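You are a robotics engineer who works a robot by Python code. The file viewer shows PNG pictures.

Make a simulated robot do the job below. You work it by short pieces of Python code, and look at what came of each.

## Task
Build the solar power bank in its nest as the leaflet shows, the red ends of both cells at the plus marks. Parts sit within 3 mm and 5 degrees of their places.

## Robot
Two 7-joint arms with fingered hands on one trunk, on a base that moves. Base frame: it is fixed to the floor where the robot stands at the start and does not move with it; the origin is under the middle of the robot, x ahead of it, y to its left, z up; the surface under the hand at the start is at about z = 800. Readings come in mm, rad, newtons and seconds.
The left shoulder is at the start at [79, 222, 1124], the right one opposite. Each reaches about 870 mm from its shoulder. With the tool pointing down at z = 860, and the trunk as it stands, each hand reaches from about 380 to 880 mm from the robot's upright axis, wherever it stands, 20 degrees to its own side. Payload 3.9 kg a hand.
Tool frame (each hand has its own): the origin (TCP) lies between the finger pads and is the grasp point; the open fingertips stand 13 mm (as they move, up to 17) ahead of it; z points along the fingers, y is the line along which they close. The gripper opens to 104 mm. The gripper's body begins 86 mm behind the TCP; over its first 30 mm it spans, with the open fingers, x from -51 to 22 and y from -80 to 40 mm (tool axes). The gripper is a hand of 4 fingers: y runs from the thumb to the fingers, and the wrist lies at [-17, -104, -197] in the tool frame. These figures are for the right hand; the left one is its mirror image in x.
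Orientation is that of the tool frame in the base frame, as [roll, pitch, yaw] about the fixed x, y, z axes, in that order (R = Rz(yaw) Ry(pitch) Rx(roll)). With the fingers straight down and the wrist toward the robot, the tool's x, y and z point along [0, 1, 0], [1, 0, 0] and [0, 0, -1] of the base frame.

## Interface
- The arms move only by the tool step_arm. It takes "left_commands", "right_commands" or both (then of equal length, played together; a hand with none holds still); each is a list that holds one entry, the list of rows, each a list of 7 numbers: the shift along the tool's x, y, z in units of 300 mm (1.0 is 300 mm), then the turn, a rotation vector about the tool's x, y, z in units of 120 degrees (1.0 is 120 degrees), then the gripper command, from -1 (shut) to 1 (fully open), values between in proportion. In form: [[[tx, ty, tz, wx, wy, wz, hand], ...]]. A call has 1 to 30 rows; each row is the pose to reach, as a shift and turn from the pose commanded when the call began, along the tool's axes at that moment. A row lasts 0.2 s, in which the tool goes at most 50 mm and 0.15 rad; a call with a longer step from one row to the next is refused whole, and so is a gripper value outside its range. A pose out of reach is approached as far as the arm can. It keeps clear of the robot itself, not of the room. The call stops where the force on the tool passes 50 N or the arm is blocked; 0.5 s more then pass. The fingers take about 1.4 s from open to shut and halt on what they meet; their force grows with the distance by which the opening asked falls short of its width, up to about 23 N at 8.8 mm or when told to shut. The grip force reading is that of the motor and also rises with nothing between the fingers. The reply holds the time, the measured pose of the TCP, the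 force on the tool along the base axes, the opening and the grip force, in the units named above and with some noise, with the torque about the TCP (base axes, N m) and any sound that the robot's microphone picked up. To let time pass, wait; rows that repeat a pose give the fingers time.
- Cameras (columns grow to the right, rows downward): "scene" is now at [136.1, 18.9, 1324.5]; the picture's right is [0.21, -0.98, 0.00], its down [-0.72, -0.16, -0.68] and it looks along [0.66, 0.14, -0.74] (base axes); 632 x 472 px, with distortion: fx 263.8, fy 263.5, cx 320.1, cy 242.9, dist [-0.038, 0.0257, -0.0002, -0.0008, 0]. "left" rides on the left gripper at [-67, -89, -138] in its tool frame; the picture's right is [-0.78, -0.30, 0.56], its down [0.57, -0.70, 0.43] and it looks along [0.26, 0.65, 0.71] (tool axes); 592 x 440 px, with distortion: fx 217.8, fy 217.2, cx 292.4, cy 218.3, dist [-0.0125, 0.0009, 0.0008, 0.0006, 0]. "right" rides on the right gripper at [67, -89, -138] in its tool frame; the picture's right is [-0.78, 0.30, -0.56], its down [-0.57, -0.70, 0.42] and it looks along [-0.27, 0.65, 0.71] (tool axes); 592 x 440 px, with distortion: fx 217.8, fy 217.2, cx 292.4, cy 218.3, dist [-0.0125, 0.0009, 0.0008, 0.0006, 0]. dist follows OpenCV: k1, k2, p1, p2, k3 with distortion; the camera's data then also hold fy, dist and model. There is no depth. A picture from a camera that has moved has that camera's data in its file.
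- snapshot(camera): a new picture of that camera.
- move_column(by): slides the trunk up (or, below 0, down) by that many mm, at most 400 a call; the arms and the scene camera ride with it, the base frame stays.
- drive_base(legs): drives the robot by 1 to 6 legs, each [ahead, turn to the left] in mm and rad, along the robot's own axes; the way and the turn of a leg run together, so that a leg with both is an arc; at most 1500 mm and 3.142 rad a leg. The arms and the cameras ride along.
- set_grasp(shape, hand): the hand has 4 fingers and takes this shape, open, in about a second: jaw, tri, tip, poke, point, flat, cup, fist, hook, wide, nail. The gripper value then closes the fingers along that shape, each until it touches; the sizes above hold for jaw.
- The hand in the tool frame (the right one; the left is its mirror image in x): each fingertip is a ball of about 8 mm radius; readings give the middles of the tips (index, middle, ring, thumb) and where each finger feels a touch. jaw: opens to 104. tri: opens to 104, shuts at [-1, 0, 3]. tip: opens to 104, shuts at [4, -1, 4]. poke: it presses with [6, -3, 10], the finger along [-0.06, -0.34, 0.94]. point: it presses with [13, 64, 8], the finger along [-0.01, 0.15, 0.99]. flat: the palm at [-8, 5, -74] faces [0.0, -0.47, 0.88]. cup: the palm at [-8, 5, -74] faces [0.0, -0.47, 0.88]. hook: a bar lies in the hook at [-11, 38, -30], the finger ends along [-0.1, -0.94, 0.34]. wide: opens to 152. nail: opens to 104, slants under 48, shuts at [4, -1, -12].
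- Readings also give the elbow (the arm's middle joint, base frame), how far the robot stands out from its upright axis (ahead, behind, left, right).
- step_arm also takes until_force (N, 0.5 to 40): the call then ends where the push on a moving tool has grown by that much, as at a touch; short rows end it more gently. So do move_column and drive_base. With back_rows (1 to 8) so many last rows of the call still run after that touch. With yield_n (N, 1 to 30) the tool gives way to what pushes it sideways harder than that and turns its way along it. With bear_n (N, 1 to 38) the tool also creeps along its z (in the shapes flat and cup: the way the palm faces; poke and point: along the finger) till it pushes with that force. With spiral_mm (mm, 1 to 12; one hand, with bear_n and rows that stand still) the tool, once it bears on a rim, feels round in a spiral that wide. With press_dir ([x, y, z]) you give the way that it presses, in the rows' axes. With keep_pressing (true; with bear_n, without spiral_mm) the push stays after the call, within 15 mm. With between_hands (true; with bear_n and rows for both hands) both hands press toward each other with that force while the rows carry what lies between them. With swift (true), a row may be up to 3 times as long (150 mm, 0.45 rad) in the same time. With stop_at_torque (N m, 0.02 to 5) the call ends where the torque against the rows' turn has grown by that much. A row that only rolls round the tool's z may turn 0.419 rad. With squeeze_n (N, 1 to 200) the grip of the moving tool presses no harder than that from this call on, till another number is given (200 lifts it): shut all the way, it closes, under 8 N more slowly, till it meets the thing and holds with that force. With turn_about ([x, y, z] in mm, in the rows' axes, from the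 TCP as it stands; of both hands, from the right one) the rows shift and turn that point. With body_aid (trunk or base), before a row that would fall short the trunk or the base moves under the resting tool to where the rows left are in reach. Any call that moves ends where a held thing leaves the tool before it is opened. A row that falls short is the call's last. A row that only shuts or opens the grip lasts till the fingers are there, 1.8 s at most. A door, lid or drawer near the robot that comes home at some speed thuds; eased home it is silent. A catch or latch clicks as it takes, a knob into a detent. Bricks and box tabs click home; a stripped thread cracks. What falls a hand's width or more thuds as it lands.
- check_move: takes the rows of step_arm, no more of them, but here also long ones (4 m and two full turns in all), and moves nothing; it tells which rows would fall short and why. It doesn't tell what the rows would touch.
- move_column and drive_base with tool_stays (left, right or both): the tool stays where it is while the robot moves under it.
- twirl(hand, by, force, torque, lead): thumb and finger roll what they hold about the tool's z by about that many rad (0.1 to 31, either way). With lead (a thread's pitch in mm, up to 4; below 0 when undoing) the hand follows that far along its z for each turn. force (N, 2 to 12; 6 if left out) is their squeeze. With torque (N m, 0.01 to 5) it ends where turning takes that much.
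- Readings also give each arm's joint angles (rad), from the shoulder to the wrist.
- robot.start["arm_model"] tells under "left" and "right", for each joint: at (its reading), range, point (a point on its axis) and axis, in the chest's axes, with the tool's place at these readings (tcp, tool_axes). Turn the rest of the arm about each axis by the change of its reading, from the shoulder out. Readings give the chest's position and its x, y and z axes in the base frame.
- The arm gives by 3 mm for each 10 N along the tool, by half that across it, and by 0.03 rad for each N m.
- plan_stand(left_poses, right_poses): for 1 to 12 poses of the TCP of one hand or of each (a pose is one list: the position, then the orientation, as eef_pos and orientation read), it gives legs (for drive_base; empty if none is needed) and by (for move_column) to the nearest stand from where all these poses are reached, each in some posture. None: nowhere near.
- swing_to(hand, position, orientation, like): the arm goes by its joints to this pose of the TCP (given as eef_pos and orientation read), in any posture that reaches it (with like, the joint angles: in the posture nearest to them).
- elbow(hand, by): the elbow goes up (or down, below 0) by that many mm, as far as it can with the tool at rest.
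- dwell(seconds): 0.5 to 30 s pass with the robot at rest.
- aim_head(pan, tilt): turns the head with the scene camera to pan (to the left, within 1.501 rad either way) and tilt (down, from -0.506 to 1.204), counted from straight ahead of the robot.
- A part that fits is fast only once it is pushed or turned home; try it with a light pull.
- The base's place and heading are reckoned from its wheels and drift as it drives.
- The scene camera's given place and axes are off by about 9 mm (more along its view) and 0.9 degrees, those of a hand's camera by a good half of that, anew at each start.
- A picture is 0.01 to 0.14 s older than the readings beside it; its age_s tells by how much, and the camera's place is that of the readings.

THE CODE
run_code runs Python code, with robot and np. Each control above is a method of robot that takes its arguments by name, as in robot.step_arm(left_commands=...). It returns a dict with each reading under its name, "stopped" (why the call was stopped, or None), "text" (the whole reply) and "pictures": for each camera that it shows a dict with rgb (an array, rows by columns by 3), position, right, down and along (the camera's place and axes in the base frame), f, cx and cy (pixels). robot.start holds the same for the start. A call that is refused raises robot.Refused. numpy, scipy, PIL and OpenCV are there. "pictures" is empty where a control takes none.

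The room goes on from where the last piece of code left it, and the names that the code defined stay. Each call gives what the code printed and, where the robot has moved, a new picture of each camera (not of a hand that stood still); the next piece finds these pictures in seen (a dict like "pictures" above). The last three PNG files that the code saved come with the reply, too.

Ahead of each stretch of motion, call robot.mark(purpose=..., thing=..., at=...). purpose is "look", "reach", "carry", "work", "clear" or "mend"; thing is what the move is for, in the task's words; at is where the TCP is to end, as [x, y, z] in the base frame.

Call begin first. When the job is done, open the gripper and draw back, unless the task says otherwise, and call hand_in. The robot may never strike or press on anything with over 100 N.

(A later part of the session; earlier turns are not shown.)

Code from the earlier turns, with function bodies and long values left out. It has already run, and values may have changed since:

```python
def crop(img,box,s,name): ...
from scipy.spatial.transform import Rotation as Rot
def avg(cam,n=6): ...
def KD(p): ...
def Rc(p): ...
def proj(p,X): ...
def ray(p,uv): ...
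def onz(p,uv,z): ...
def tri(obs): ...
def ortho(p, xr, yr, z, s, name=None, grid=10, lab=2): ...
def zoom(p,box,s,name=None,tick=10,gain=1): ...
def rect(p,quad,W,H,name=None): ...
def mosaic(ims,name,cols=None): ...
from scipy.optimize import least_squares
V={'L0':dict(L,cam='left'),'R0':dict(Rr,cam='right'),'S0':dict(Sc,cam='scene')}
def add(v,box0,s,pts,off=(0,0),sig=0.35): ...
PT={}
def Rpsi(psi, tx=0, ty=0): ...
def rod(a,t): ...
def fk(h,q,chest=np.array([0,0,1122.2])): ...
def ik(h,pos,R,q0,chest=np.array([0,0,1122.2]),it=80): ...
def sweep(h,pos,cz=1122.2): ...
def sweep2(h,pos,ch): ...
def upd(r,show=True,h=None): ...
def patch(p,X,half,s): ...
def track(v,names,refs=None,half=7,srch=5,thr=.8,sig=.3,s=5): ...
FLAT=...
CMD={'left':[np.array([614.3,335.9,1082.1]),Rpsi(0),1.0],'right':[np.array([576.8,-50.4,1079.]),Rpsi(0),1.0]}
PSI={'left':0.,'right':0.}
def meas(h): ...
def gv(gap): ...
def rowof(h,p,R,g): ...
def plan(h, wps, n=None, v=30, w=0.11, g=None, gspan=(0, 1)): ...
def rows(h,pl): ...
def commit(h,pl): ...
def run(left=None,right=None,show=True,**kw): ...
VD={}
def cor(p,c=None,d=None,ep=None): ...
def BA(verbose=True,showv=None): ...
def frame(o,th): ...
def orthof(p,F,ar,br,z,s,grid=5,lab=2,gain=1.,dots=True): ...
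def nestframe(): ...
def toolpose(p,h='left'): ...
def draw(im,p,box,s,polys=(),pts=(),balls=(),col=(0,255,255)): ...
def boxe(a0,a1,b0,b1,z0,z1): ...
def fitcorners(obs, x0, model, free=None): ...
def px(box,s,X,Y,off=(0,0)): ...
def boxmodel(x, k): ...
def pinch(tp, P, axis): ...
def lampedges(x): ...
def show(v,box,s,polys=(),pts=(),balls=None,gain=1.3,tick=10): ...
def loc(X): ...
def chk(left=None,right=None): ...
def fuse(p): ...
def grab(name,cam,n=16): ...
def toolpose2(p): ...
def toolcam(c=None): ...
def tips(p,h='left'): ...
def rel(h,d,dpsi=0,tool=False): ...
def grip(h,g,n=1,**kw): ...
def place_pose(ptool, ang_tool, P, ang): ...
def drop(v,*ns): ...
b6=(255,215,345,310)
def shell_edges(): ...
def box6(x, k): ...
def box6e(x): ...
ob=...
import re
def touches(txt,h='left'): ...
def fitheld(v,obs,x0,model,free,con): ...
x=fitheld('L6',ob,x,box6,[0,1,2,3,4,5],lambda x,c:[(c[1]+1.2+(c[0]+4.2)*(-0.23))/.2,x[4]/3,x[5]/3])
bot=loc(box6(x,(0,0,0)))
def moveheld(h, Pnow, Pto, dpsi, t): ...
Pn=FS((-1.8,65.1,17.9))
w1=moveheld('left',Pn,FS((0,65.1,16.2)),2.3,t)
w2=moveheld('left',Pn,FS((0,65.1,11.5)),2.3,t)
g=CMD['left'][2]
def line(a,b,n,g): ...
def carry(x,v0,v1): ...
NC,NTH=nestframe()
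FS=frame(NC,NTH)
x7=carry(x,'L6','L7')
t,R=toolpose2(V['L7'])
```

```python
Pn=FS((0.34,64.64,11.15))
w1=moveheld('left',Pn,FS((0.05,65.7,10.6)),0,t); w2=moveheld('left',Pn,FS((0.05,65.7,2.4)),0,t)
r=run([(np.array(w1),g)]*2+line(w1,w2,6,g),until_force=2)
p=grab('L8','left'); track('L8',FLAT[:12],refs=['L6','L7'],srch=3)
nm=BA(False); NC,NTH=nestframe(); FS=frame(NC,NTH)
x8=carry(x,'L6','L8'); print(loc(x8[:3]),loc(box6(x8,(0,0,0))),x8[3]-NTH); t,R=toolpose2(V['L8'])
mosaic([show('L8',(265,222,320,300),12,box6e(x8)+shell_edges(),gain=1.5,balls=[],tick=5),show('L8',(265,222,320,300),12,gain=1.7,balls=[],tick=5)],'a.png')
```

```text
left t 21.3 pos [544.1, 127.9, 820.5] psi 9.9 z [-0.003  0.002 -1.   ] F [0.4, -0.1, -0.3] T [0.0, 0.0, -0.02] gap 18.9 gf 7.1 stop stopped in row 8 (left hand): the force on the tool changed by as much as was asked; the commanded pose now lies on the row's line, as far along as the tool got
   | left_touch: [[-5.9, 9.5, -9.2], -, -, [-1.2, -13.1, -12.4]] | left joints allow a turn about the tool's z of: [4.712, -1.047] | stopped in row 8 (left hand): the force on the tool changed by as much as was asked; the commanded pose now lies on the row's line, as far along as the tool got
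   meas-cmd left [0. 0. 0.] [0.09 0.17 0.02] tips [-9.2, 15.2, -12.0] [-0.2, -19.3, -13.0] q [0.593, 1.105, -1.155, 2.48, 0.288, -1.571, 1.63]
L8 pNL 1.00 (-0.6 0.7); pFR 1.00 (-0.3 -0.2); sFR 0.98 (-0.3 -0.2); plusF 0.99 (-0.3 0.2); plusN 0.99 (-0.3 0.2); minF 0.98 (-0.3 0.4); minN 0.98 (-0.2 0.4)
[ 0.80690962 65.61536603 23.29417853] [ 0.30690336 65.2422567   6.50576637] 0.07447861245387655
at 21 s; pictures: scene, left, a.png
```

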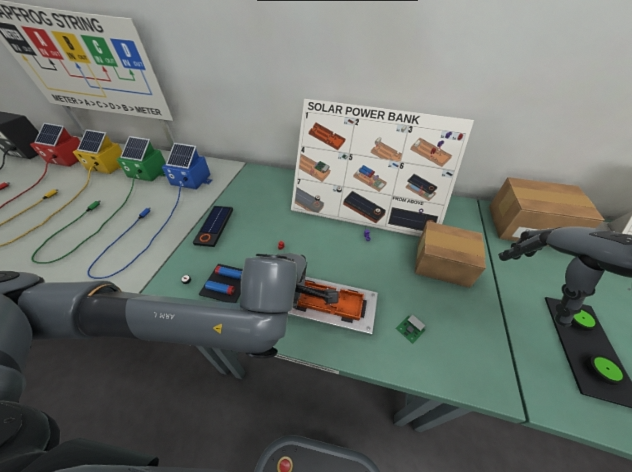

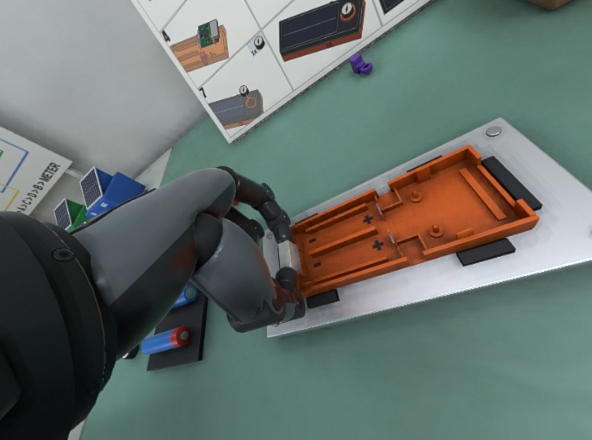

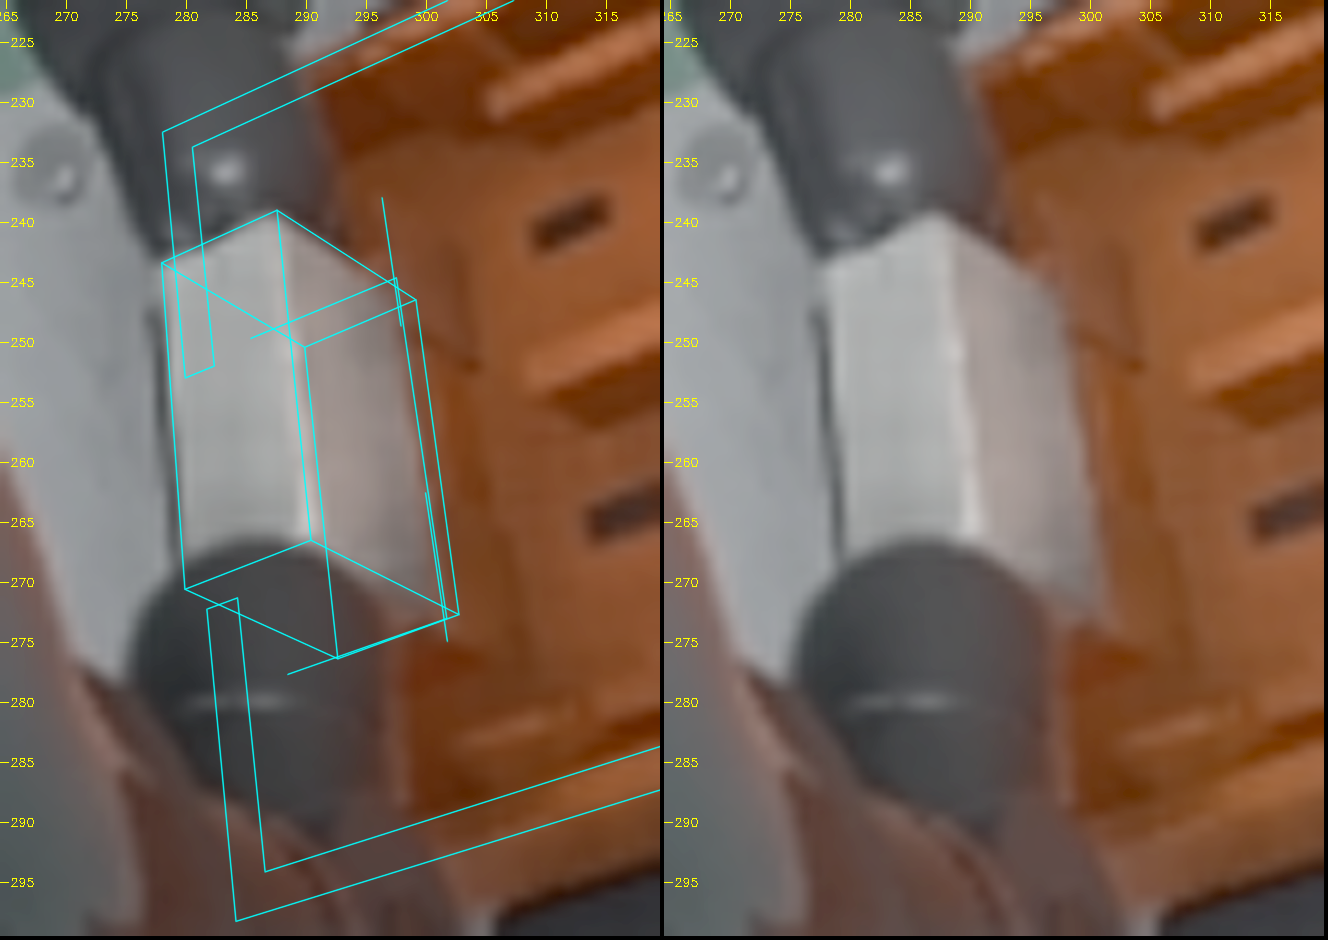

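```python
robot.mark(purpose='clear',thing='lamp',at=list(CMD['left'][0]+[0,0,16]))
g=gv(28); c=np.array(rel('left',[0,0,0]))
up=lambda dz:(c+[0,0,dz,0,0,0],g)
r=run([up(.3),up(.6),up(1),up(4),up(10),up(15),up(17)])
p=grab('L9','left'); track('L9',FLAT[:12],refs=['L6','L7'],srch=3)
nm=BA(False); NC,NTH=nestframe(); FS=frame(NC,NTH)
xs=list(FS((0,65.5,2.4+16.8)))+[NTH,0,0,23.6,9.7,16.8]
mosaic([show('L9',(270,222,325,300),12,box6e(xs),gain=1.5,balls=[],tick=5),show('L9',(270,222,325,300),12,gain=1.7,balls=[],tick=5)],'a.png')
```

```text
left t 23.6 pos [544.2, 127.3, 837.8] psi 9.9 z [-0.003  0.002 -1.   ] F [-0.3, 0.3, -1.2] T [0.0, 0.02, 0.01] gap 29.0 gf 0.0 stop None
   | left joints allow a turn about the tool's z of: [4.712, -1.047]
   meas-cmd left [ 0.1 -0.6  0.3] [0.09 0.17 0.02] tips [-8.5, 20.5, -11.8] [-0.3, -23.5, -13.2] q [0.609, 1.115, -1.115, 2.512, 0.337, -1.6, 1.62]
L9 pNL 0.81 (-1.6 0.1); pFR 1.00 (-0.6 -0.1); sFR 0.97 (-0.5 -0.3); plusF 0.99 (-0.0 -0.5); plusN 0.99 (0.1 -0.5); minF 0.95 (0.1 -0.5); minN 0.97 (0.2 -0.4)
at 24 s; pictures: scene, left, a.png
```

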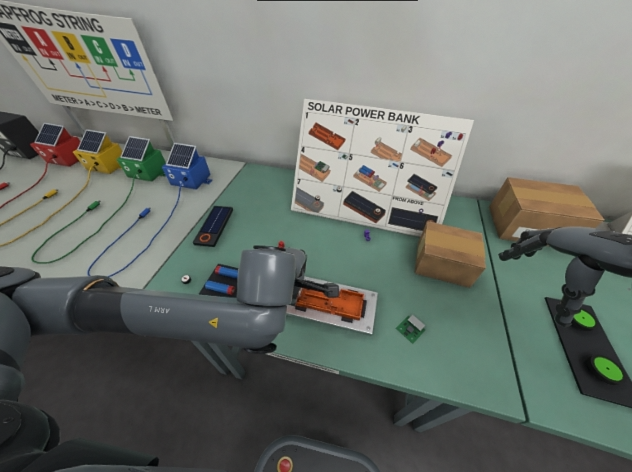

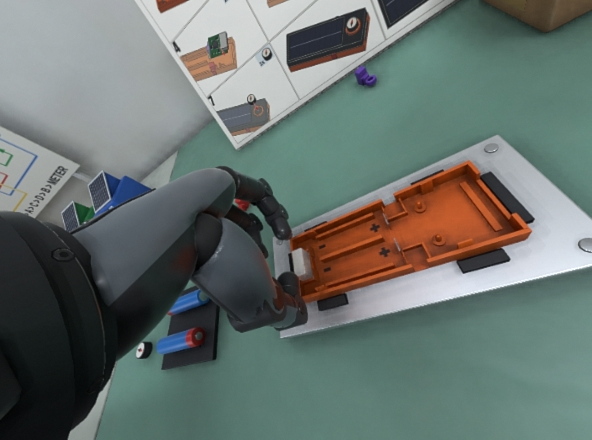

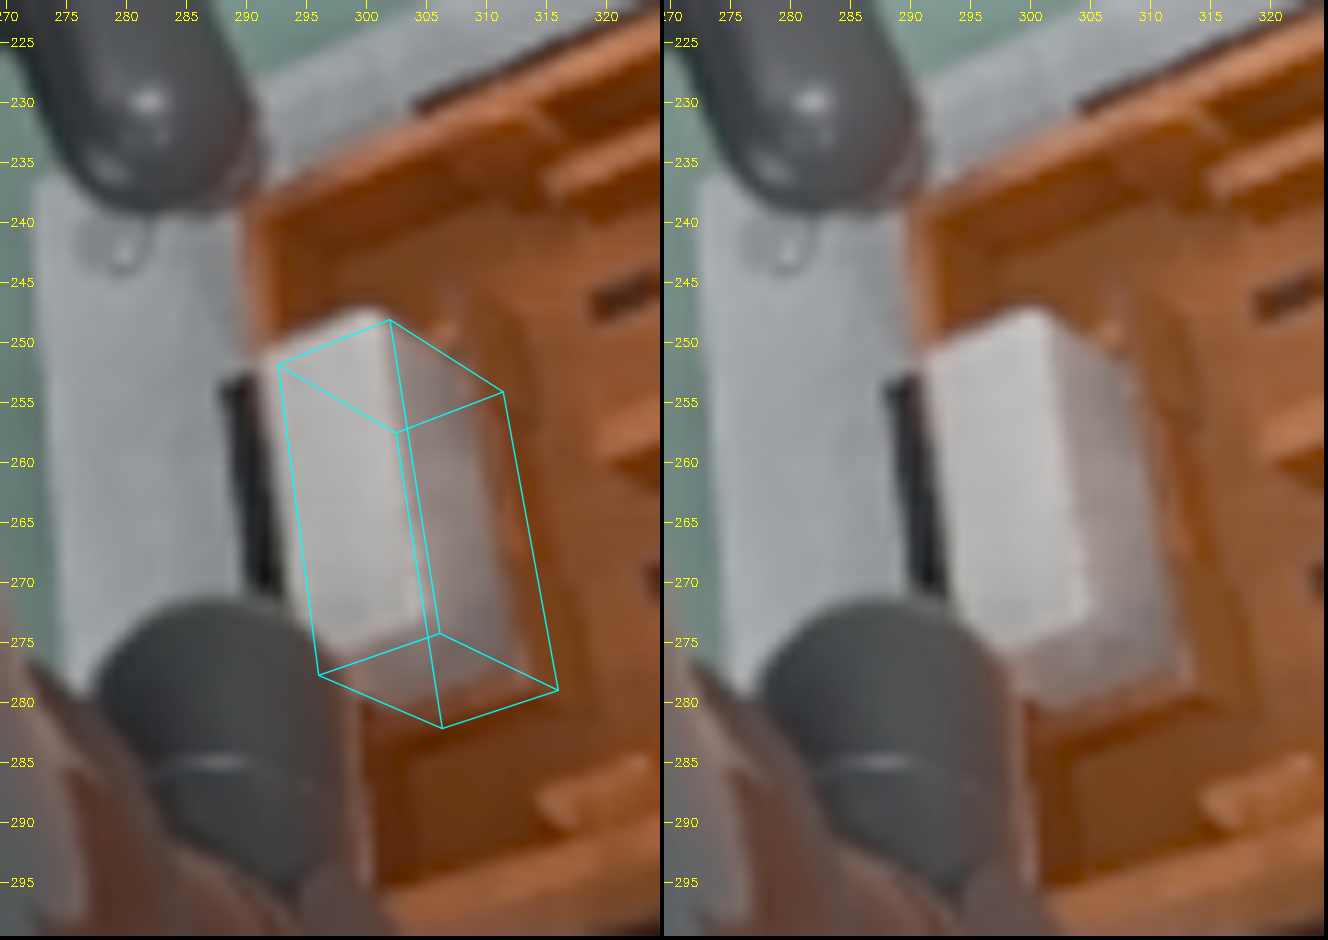

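```python
add('L9',(270,222),12,dict(ls1=(1036,305),ls2=(1092,617),ls4=(917,354)),off=(664,0),sig=.4)
B=np.array([PT[k] for k in ['bt1','bt2','bt3','bt4']]); bc=B.mean(0); print(bc)
TP11=[[-8.0,10.0,-12.0],[-0.5,-13.4,-13.3]]
wb=pinch(TP11,(bc[0],bc[1],bc[2]-2.3),-115.8); print(wb)
w=wb+[0,0,20,0]; c=CMD['left'][0]
pl=plan('left',[(c[0]+25,c[1]+10,c[2]+14,-10),(w[0]-14,w[1]-8,846,w[3]+18),tuple(w)],w=.13); 
pl=[(q,gv(28) if i<3 else gv(20)) for i,(q,g_) in enumerate(pl)]; print(len(pl))
if chk(pl+[(np.append(wb,[0,0]),gv(20))]):
    robot.mark(purpose='reach',thing='red button',at=list(wb[:3]))
    r=run(pl)
    p=grab('L10','left'); track('L10',FLAT[:12]+['shFL','cF1','cF2'],srch=4)
    xb=[bc[0],bc[1],bc[2],-25.8,0,0,9.2,11.4,17]
    mosaic([show('L10',(270,215,330,300),12,box6e(xb),gain=1.5,tick=5),show('L10',(280,235,325,285),14,gain=1.7,balls=[],tick=5)],'a.png')
```

```text
[678.34433799 204.78327856 816.67521106]
[682.3152438  202.50634925 801.72521106 -98.02867918]
17
['every row is in reach']
left t 27.6 pos [682.0, 203.1, 821.4] psi -98.2 z [-0.005 -0.002 -1.   ] F [-0.1, 1.2, -0.9] T [-0.01, -0.01, 0.02] gap 20.2 gf 0.1 stop None
   | left joints allow a turn about the tool's z of: [2.094, -3.665]
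   meas-cmd left [-0.3  0.6 -0.3] [-0.11  0.3  -0.16] tips [-8.9, 16.8, -11.8] [-1.3, -19.5, -12.3] q [0.935, 1.054, -0.913, 1.52, 1.96, -1.292, -1.21]
L10 pFL 0.98 (-0.6 -0.0); pNL 0.99 (-0.3 -0.5); pFR 0.97 (0.6 -2.8); pNR 0.97 (-0.4 -1.7); sFL 0.91 (-0.0 -0.6); sNL 0.80 (-0.1 0.3); sFR 0.93 (0.6 0.9); plusF 0.83 (-0.1 -1.0)
at 28 s; pictures: scene, left, a.png
```

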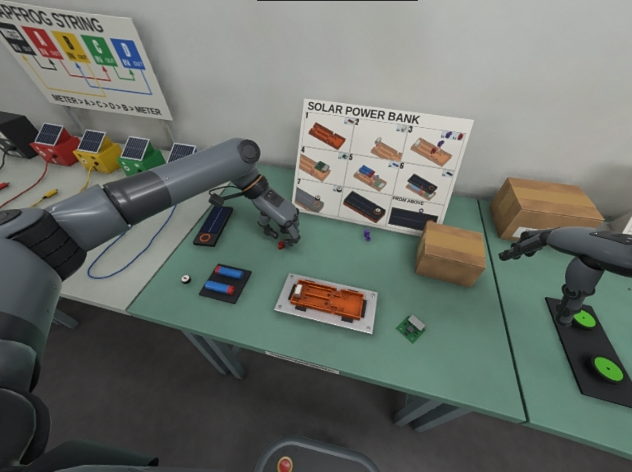

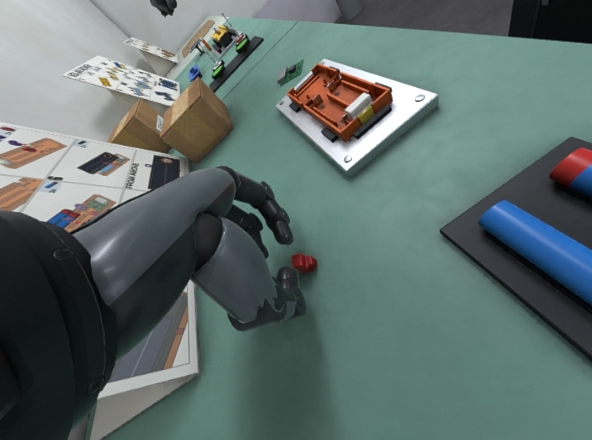

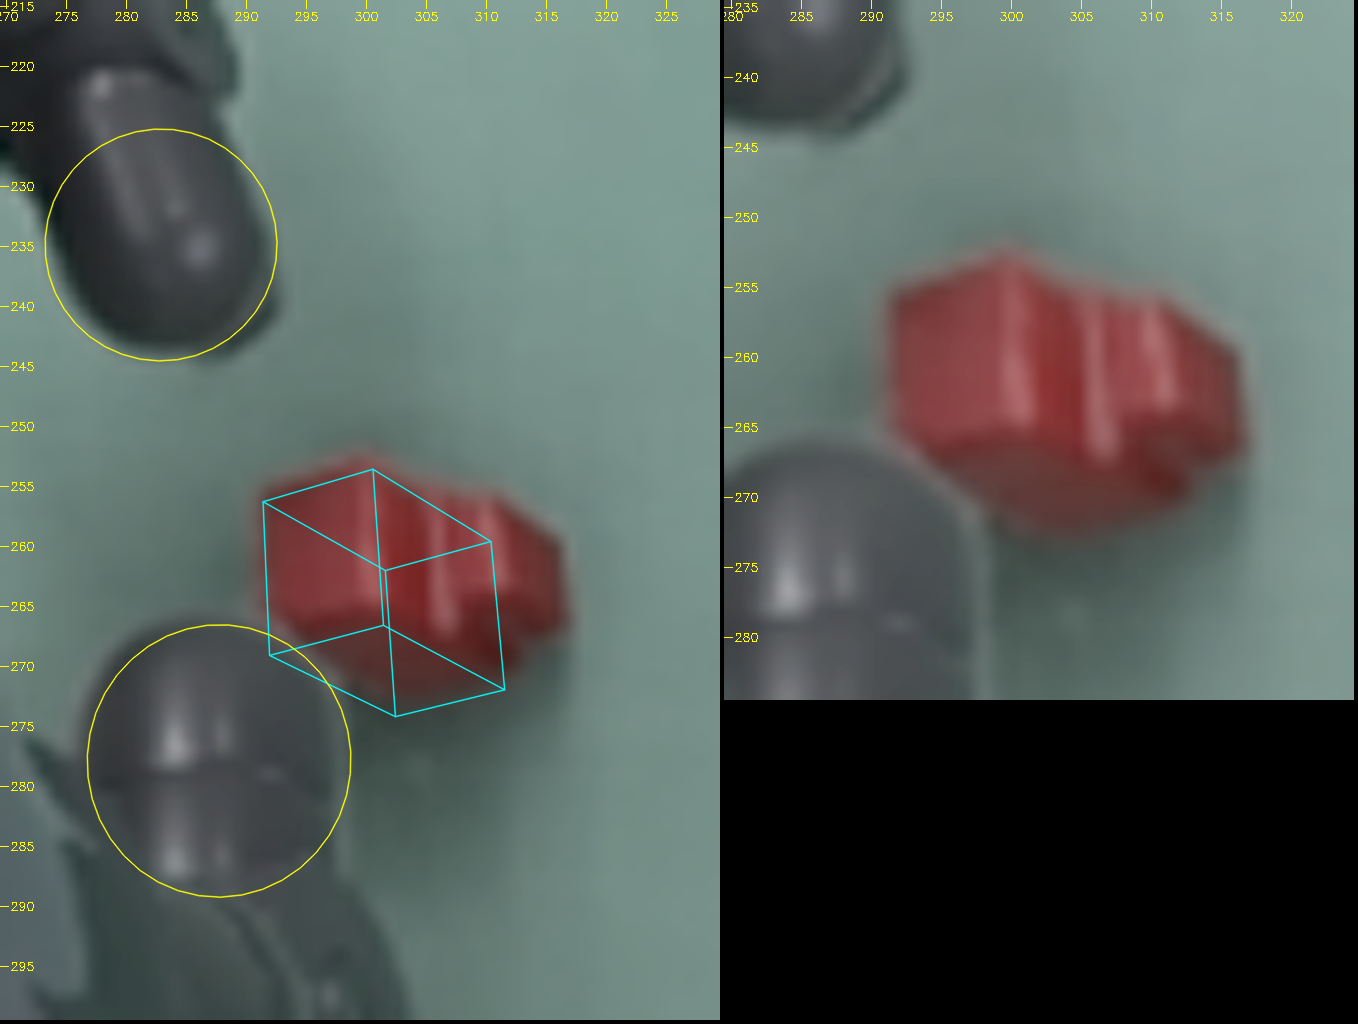

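```python
add('L10',(280,235),14,dict(bt2=(885,291),bt3=(1010,245),bt4=(1026,428)),off=(724,0),sig=.45)
mosaic([show('L10',(270,50,445,182),8,shell_edges(),balls=[],gain=1.1)],'a.png')
mosaic([zoom(V['L10'],(335,85,395,140),16,tick=5)],'b.png')
```

```text
at 28 s; pictures: a.png, b.png
```

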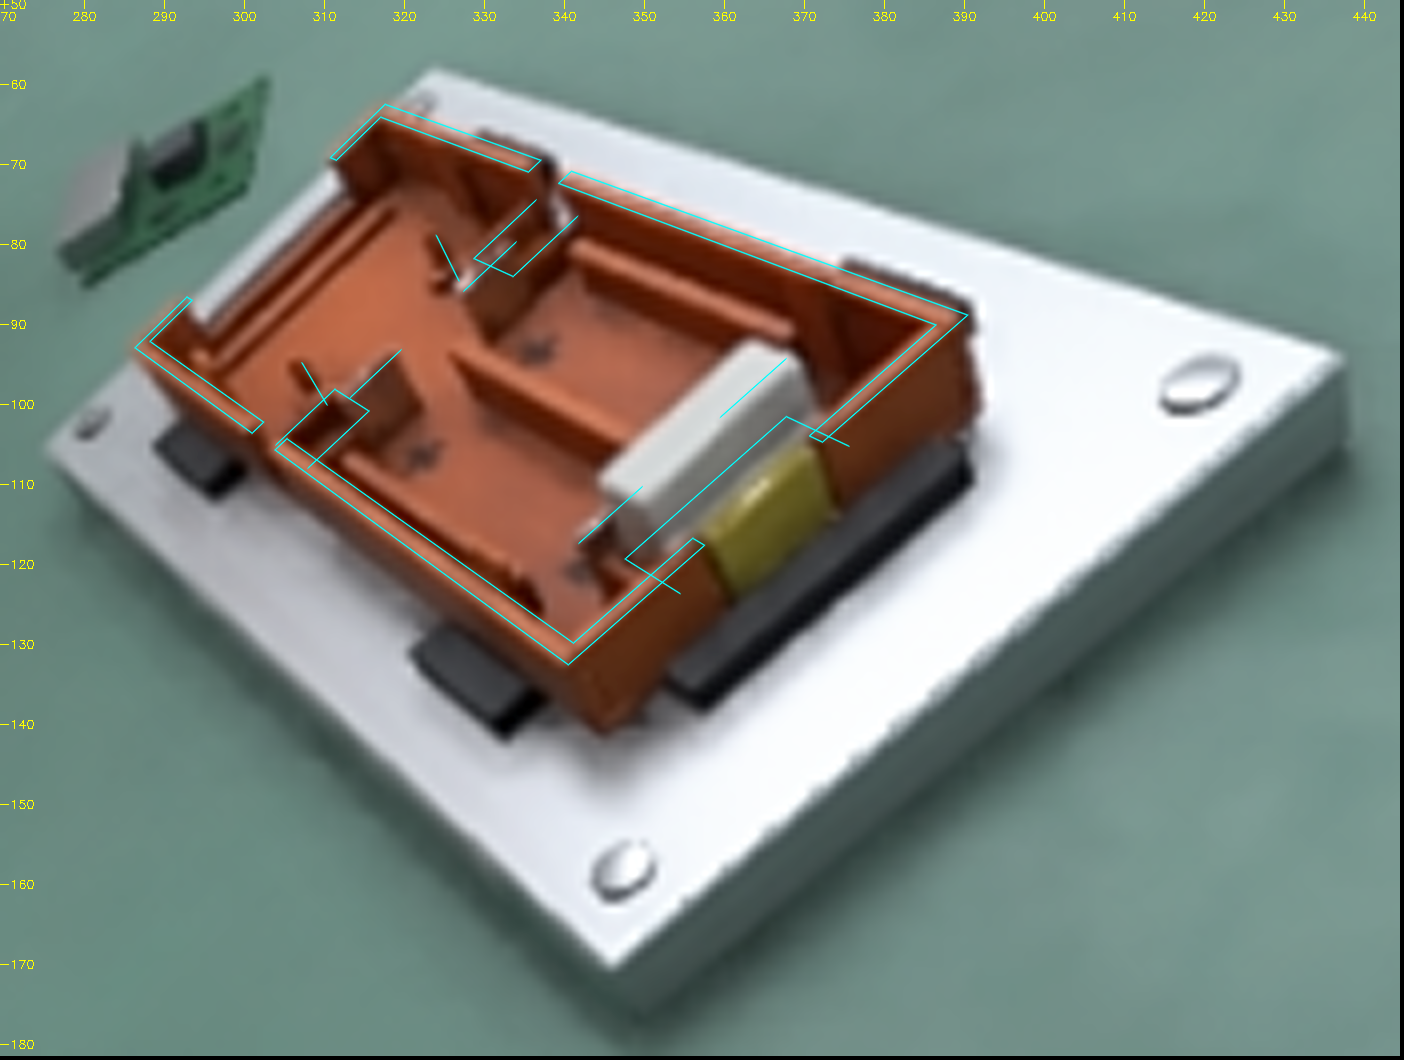

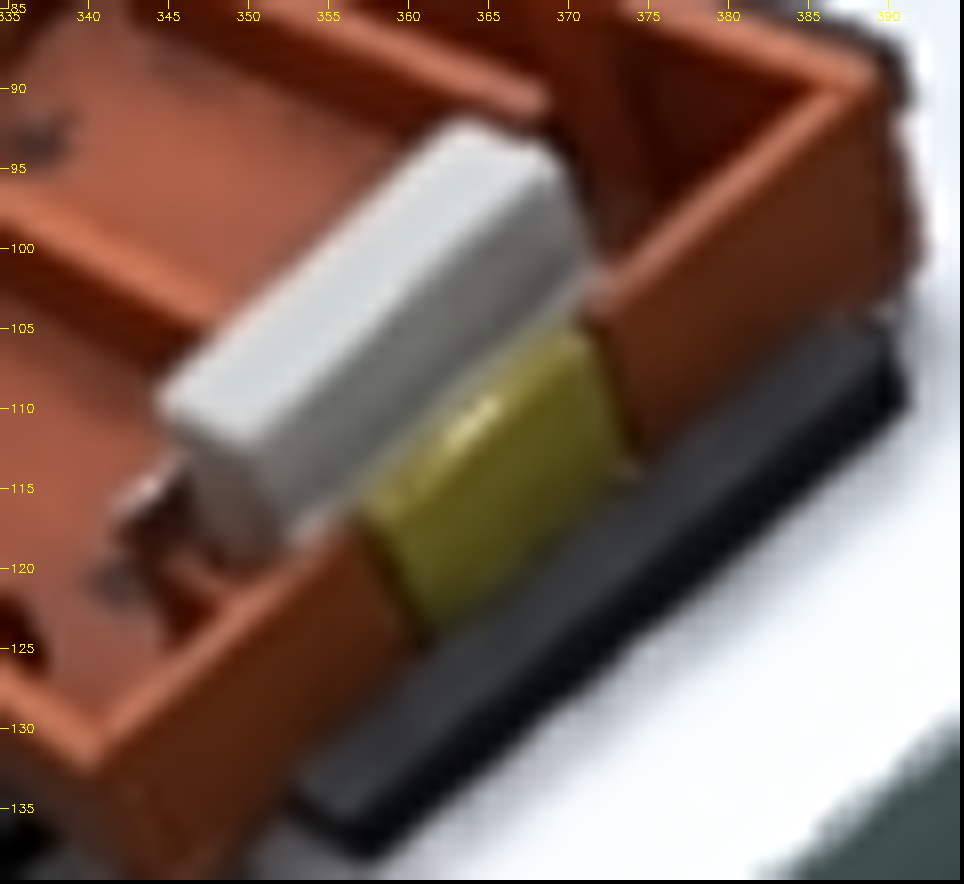

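```python
add('L10',(335,85),16,dict(ls1=(152,402),ls2=(464,114),ls4=(250,447),shFL=(98,772),shNL=(880,73)),sig=.4)
add('L10',(270,50),8,dict(pFL=(612,971),pNL=(1345,354),pNR=(434,68),pFR=(42,448),sFL=(623,871),sNL=(1199,384)))
nm=BA(showv=['L3','L4','L6','L9','L10']); NC,NTH=nestframe(); FS=frame(NC,NTH); print(NC,NTH)
for n in ['ls1','ls2','ls4','shFL','shNL','plusF','minF','cF1']: print(n,np.round(loc(PT[n]),1))
B=np.array([PT[k] for k in ['bt1','bt2','bt3','bt4']]); bc=B.mean(0); print(B,bc,PT['bt5'],PT['mFL'])
d=B[0]+B[3]-B[1]-B[2]; e=B[0]+B[1]-B[2]-B[3]; print(np.degrees(np.arctan2(d[1],d[0]))-90,np.degrees(np.arctan2(e[1],e[0])),np.linalg.norm(d)/2,np.linalg.norm(e)/2)
t,R=toolpose2(V['L10']); print(R.T@(bc-t),t-CMD['left'][0])
```

```text
left [ 0.1  -0.64 -5.96] [ 0.09  0.48 -0.57] sd [0.45 0.46 0.72] [0.09 0.08 0.08]
right [-1.    3.03  1.43] [ 0.07 -0.13 -0.45] sd [1.1  0.89 1.17] [0.12 0.15 0.1 ]
scene [ 2.86 -4.91  4.78] [-0.59  0.79 -0.06] sd [1.63 1.7  1.33] [0.16 0.15 0.11]
L3 rms 0.16 d [0.4 0.4 0.1] [ 0.02 -0.01 -0.05] {}
L4 rms 0.12 d [-0.1  0.1  0.2] [0.01 0.01 0.02] {}
L6 rms 0.13 d [-0.4 -0.7  0.7] [-0.03  0.   -0.03] {}
L9 rms 0.49 d [0.  0.4 0.1] [-0.04 -0.03  0.03] {'pNL': [0.1, -2.1]}
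L10 rms 0.21 d [ 0.2  0.  -0.2] [ 0.   -0.   -0.04] {}
[540.46958605  56.9171925  810.57848695] -2.7262588294938976
ls1 [12.1 60.8 21.4]
ls2 [-11.5  60.3  21.5]
ls4 [11.8 71.  21.7]
shFL [29.2 75.2 14.3]
shNL [-28.2  74.8  14.6]
plusF [13.2  0.8  3.5]
minF [14.6 48.5  3.8]
cF1 [16.6 57.8 14.1]
[[684.70506382 207.72784584 817.19655924]
 [679.65445605 197.29122554 817.44805694]
 [671.37559257 201.07146928 817.59121144]
 [676.18668522 211.33759522 817.3400424 ]] [677.98044942 204.35703397 817.39396751] [680.0996303  197.31079165 799.83683458] [589.15161087 340.67413021 802.80049632]
-25.47067618768807 -23.74722713408225 11.468538606476589 9.176621125378444
[-5.13360806 -0.72911945  3.82622048] [ 0.65718718  0.39820451 -0.52389128]
at 28 s; pictures: none, as the robot has not moved
```

```python
drop('L9','pNL')
w=rel('left',[-0.6,0.8,18.8],dpsi=0.9,tool=True)
robot.mark(purpose='reach',thing='red button',at=list(w[:3]))
r=run(plan('left',[w],n=4),until_force=4)
if not r['stopped']:
    r=grip('left',-1,squeeze_n=7)
    p=grab('L11','left'); track('L11',FLAT[:8],refs=['L10'],srch=4)
    xb=[bc[0],bc[1],bc[2],-24.9,0,0,9.2,11.4,17.5]
    mosaic([show('L11',(265,220,315,290),12,box6e(xb),gain=1.5,tick=5),show('L11',(270,235,315,285),16,gain=1.9,balls=[],tick=5)],'a.png')
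```

```text
left t 29.0 pos [682.7, 200.8, 803.2] psi -97.1 z [-0.007 -0.002 -1.   ] F [-0.7, -0.1, 0.4] T [-0.03, 0.02, -0.04] gap 20.2 gf 0.1 stop None
   | left joints allow a turn about the tool's z of: [2.094, -3.665]
   meas-cmd left [ 1.1 -1.   0.3] [-0.1   0.42  0.02] tips [-8.9, 16.8, -11.8] [-1.3, -19.5, -12.3] q [0.909, 1.038, -0.923, 1.511, 1.939, -1.258, -1.211]
left t 30.3 pos [682.8, 200.7, 803.4] psi -97.1 z [-0.005 -0.002 -1.   ] F [0.6, 0.0, 0.8] T [0.02, -0.02, -0.01] gap 8.5 gf 6.3 stop None
   | left_mean force: [0.16, 0.13, -0.11] | left_touch: [[-5.2, 3.5, -8.8], -, -, [-4.0, -7.8, -11.0]] | right_mean force: [0.02, -0.02, 0.27] | left joints allow a turn about the tool's z of: [2.094, -3.665]
   meas-cmd left [ 1.2 -1.1  0.5] [-0.11  0.3   0.02] tips [-8.2, 9.1, -11.7] [-1.7, -14.3, -14.0] q [0.911, 1.038, -0.923, 1.511, 1.939, -1.257, -1.211]
L11 pFL 1.00 (0.1 -0.2); pNL 1.00 (0.2 -0.5); pFR 0.99 (0.2 -2.9); pNR 0.99 (0.1 -1.9); sFL 0.98 (-0.2 -1.3); sNL 0.97 (0.1 -0.6); sFR 0.97 (0.6 -0.5)
at 30 s; pictures: scene, left, a.png
```

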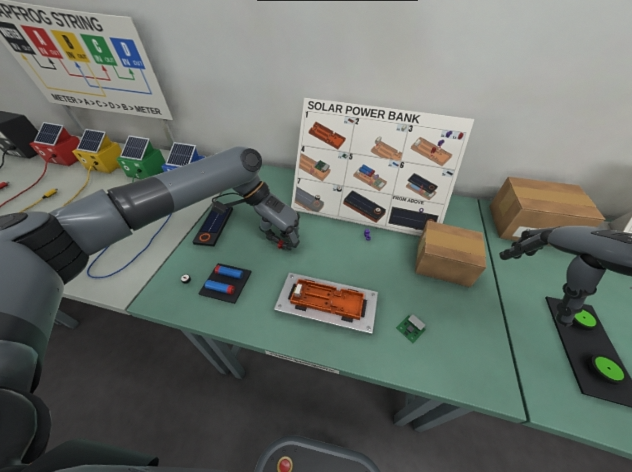

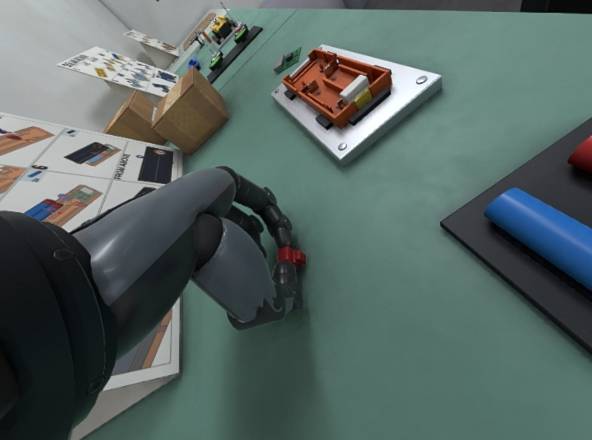

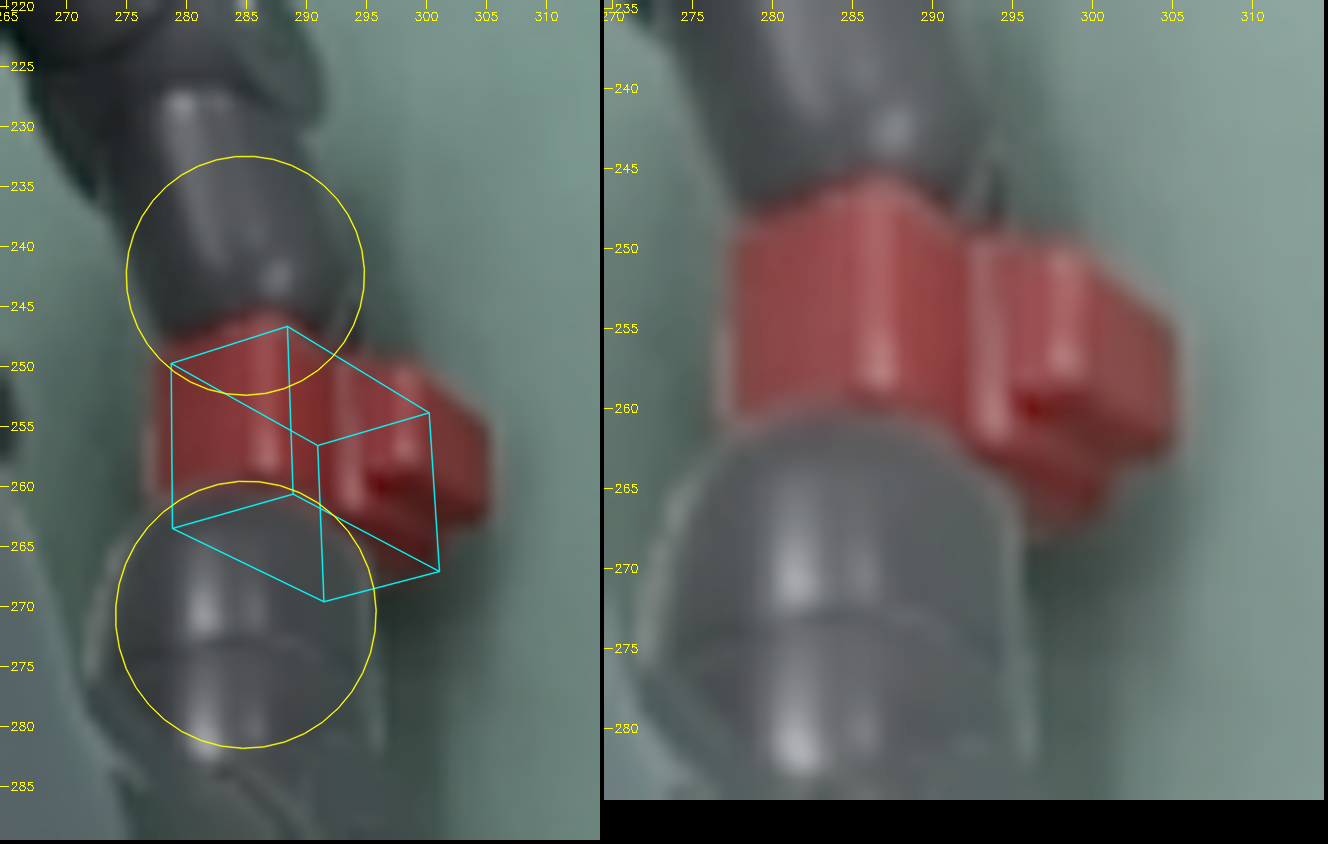

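```python
drop('L11','pFR','pNR'); drop('L10','plusF'); nm=BA(False); NC,NTH=nestframe(); FS=frame(NC,NTH)
b11=(270,235)
ob=[('L11',px(b11,16,727,222,(604,0)),(1,-1,1)),('L11',px(b11,16,882,170,(604,0)),(-1,-1,1)),('L11',px(b11,16,886,394,(604,0)),(-1,1,1)),('L11',px(b11,16,722,432,(604,0)),(1,1,1))]
xb=fitheld('L11',ob,[bc[0],bc[1],817.4,-24.9,0,0,9.2,11.4,17.5],box6,[0,1,2,3],lambda x,c:[(x[2]-817.4)/.5,(c[1]+2.15)/.4])
t,R=toolpose2(V['L11']); bt=R.T@(xb[:3]-t); ang=xb[3]-np.degrees(np.arctan2(R[1,1],R[0,1])); print(bt,ang)
w=place_pose(bt,ang,FS((-20.3+1.1,-17.3,14.6+4+17.5)),NTH); print(w)
c=CMD['left'][0]
pl=plan('left',[(c[0]-2,c[1]-2,c[2]+20,PSI['left']),(630,150,848,-90),(w[0]+14,w[1]+14,848,w[3]-2),tuple(w)],v=28); print(len(pl))
if chk(pl):
    robot.mark(purpose='carry',thing='red button',at=list(w[:3]-[0,0,13]))
    r=run(pl)
    p=grab('L12','left'); track('L12',FLAT[:12],srch=4)
    x12=carry(xb,'L11','L12')
    mosaic([show('L12',(265,220,325,290),11,box6e(x12)+shell_edges(),gain=1.5,tick=5,balls=[]),show('L12',(270,235,315,285),15,gain=1.9,balls=[],tick=5)],'a.png')
```

```text
fit [678.15 203.15 818.28 -25.9    0.     0.     9.2   11.4   17.5 ] res [ 0.2 -0.7  0.   0.3 -0.1  0.2  0.7  1.3  1.8  2.1] in tool [ -4.69  -1.32 -15.85]
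[ -4.69389228  -1.31812962 -15.84505587] 71.32795087996845
[525.346388    40.50635837 830.86232447 -74.06358917]
12
['every row is in reach']
left t 33.2 pos [526.1, 40.0, 831.7] psi -74.4 z [-0.003 -0.005 -1.   ] F [0.4, -0.3, 0.6] T [-0.03, -0.01, 0.02] gap 8.0 gf 7.0 stop None
   | left_touch: [[-5.2, 4.0, -9.5], -, -, [-3.4, -7.9, -10.5]] | left joints allow a turn about the tool's z of: [3.491, -1.571]
   meas-cmd left [ 0.8 -0.5  0.8] [-0.26  0.16 -0.29] tips [-8.2, 9.1, -11.7] [-1.7, -14.3, -14.0] q [0.78, 1.169, -1.08, 2.381, 1.159, -0.86, 0.056]
L12 pNR 0.98 (1.0 -0.1); sNR 0.95 (1.0 -0.6); minF 0.89 (1.5 -0.4)
at 33 s; pictures: scene, left, a.png
```

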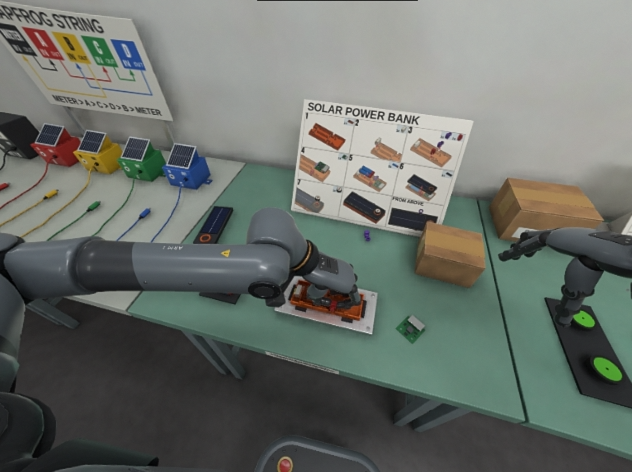

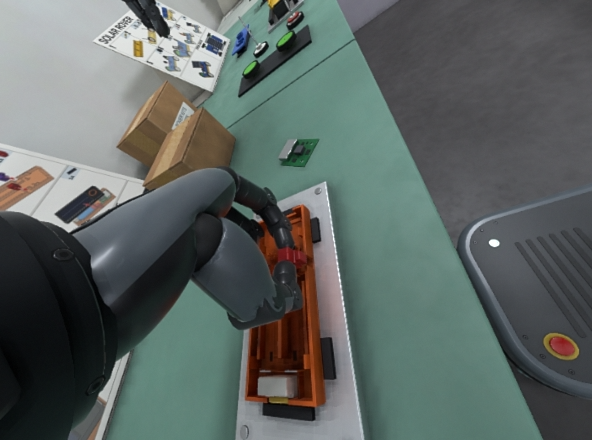

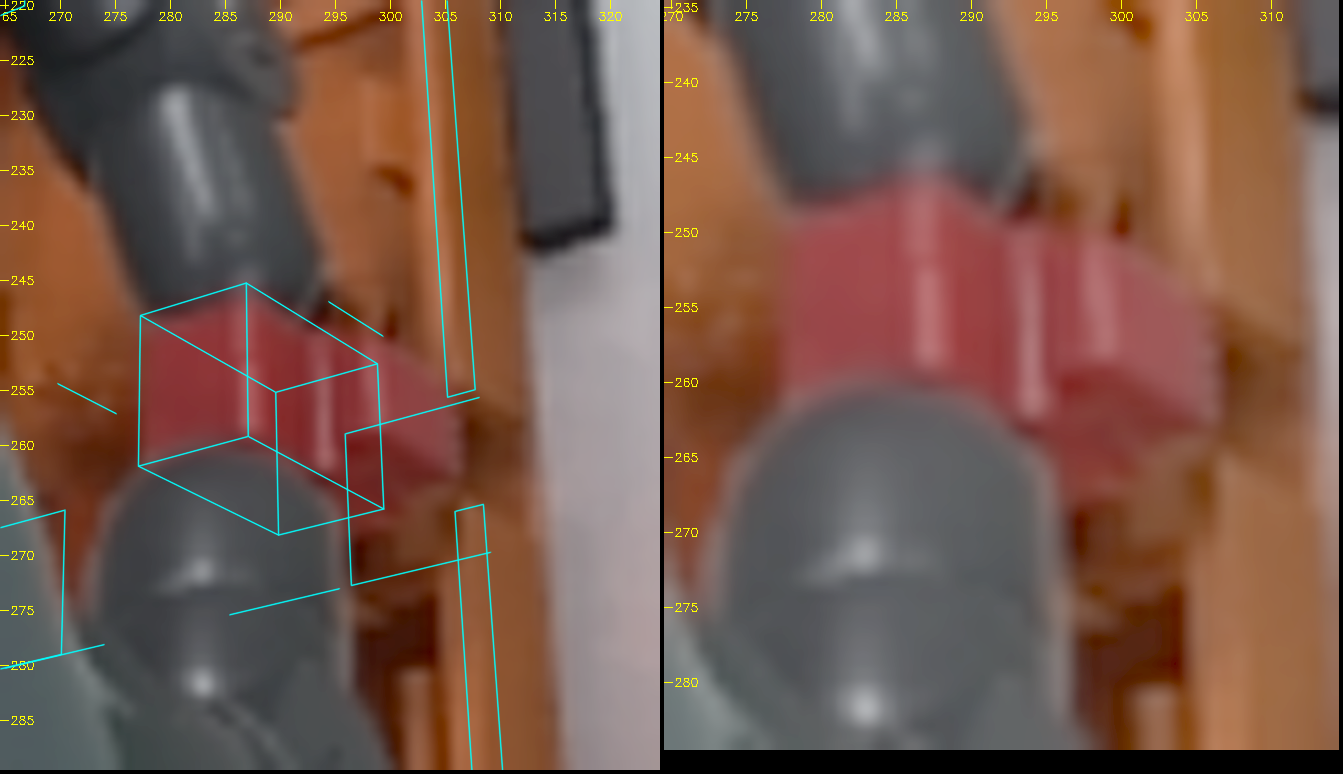

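```python
mosaic([zoom(V['L12'],(232,355,345,440),8,gain=1.3),zoom(V['L12'],(288,175,342,290),8,gain=1.3)],'a.png')
mosaic([zoom(V['L12'],(272,130,326,175),14,tick=5)],'b.png')
```

```text
at 33 s; pictures: a.png, b.png
```

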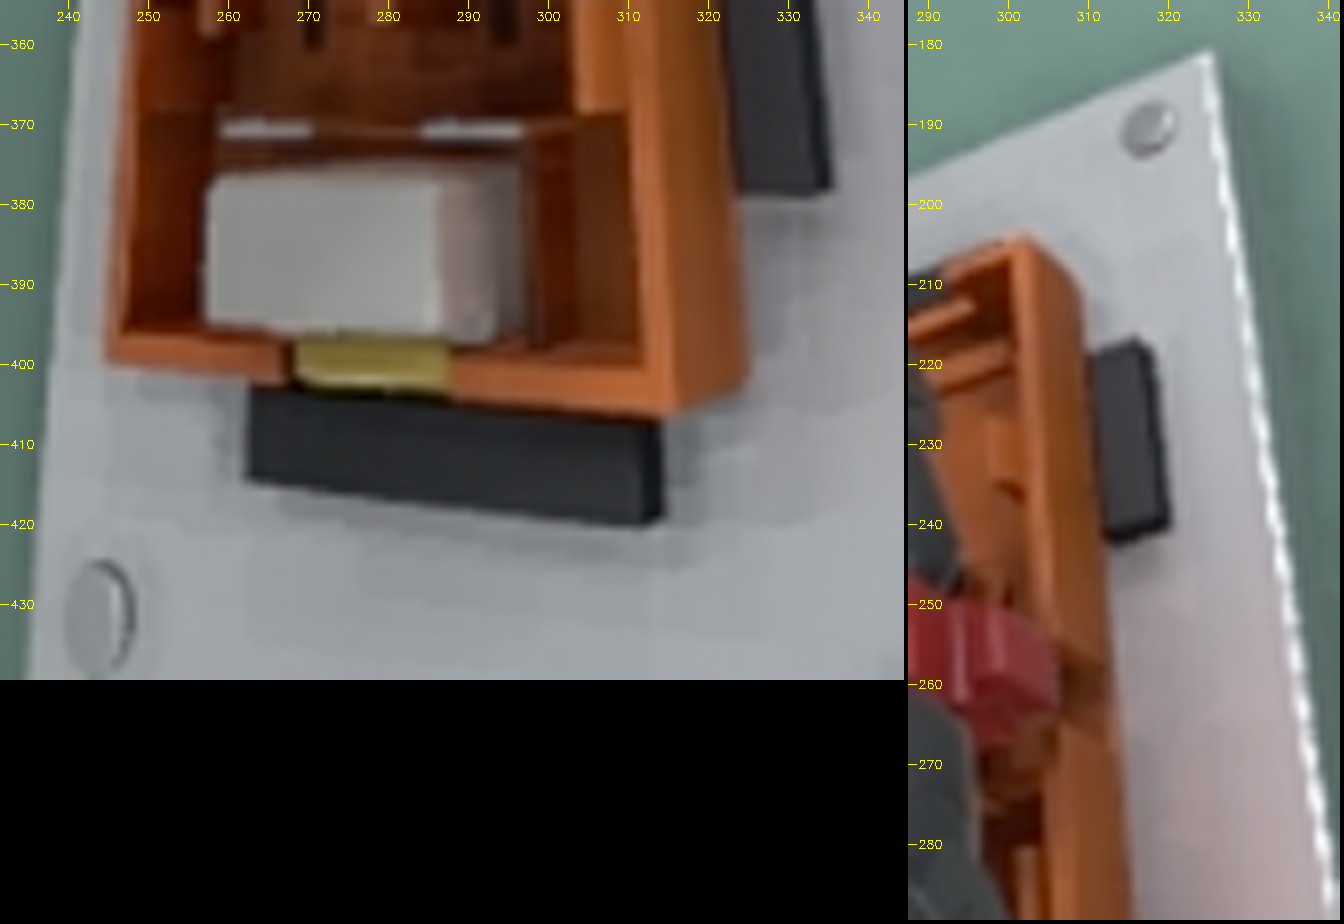

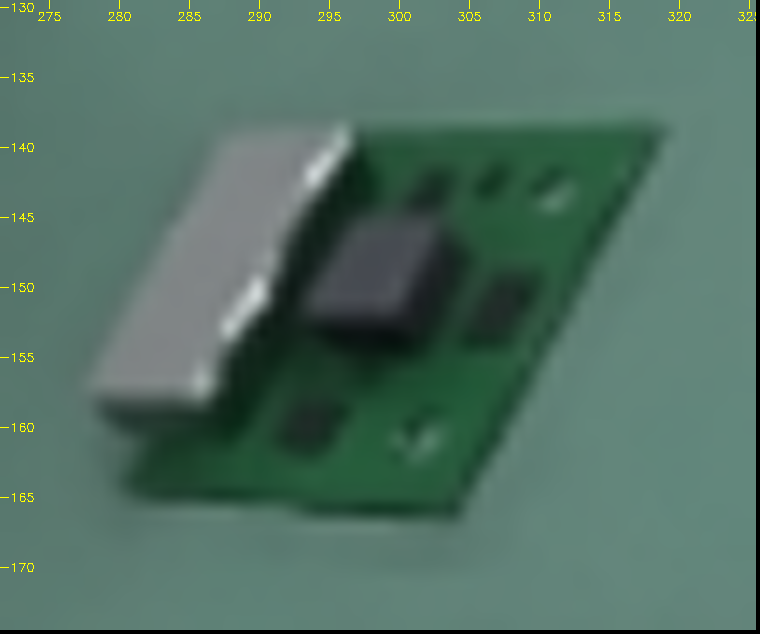

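```python
add('L12',(232,355),8,dict(shFL=(104,360),shNL=(672,418),cF1=(221,129),cF2=(312,130),cN1=(421,130),cN2=(523,131),ls1=(209,178),ls4=(205,325),winF=(279,384)))
add('L12',(288,175),8,dict(pNR=(1214,47),sNR=(1149,129),shNR=(1026,233)),off=(908,0))
add('L12',(272,130),14,dict(u1=(212,398),u2=(86,392),u3=(220,127),u4=(350,124),b1=(461,510),b2=(668,124),h1=(417,436),h2=(553,188)),sig=.4)
nm=BA(showv=['L10','L11','L12']); NC,NTH=nestframe(); FS=frame(NC,NTH); print(NC,NTH)
for n in ['ls1','ls2','ls4','shFL','shNL','shNR','shFR']: print(n,np.round(loc(PT[n]),1))
for n in ['u1','u2','u3','u4','b1','b2','h1','h2']: print(n,np.round(PT[n],1))
ob=[('L12',px(b11,15,786,210,(664,0)),(1,-1,1)),('L12',px(b11,15,931,168,(664,0)),(-1,-1,1)),('L12',px(b11,15,934,374,(664,0)),(-1,1,1))]
x12=fitheld('L12',ob,carry(xb,'L11','L12'),box6,[0,1,2],lambda x,c:[(c[2]+15.0)/.6,(c[1]+2.0)/.3])
print(loc(x12[:3]),x12[3]-NTH)
mosaic([show('L6',(365,180,440,270),8,shell_edges(),balls=[]),show('L2',(435,130,520,180),8,shell_edges(),balls=[]),show('L12',(275,235,320,285),13,box6e(x12)+shell_edges(),gain=1.5,tick=5,balls=[]),show('L9',(370,185,440,270),8,shell_edges(),balls=[])],'a.png',2)
```

```text
left [ 0.3  -0.9  -6.18] [ 0.06  0.43 -0.63] sd [0.43 0.42 0.62] [0.08 0.07 0.07]
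right [-0.57  2.99  1.52] [ 0.11 -0.14 -0.48] sd [1.03 0.86 1.08] [0.11 0.15 0.09]
scene [ 3.34 -5.    4.83] [-0.57  0.76 -0.1 ] sd [1.58 1.68 1.19] [0.15 0.14 0.1 ]
L10 rms 0.19 d [ 0.3 -0.2 -0.2] [ 0.01 -0.02 -0.03] {}
L11 rms 0.16 d [ 0.1  0.2 -0.1] [ 0.01 -0.   -0.03] {}
L12 rms 0.22 d [-0.6  0.2 -0.3] [-0.02  0.04  0.08] {}
[540.73643049  56.73524061 810.80011772] -2.6537311182672005
ls1 [11.9 60.6 21.4]
ls2 [-11.6  60.2  21.5]
ls4 [11.5 70.6 21.5]
shFL [29.2 75.  14.3]
shNL [-28.2  74.8  14.7]
shNR [-28.6 -73.9  15.4]
shFR [ 29.1 -74.7  14.1]
u1 [ 534.5 -117.3  806.6]
u2 [ 548.1 -126.9  807.4]
u3 [ 529.3 -153.2  808.1]
u4 [ 515.6 -143.2  807.3]
b1 [513.1 -93.5 800.2]
b2 [ 487.2 -128.7  799.6]
h1 [ 515.8 -104.8  800.6]
h2 [ 498.6 -126.9  800.9]
fit [520.27  40.14 846.61  -2.97   0.     0.     9.2   11.4   17.5 ] res [ 0.2  0.2  0.2 -0.2  0.1  0.6 -1.2  0.9] in tool [ -4.99  -1.73 -15.73]
[-19.67565047 -17.52425107  35.80986313] -0.31229981951911734
at 33 s; pictures: a.png
```

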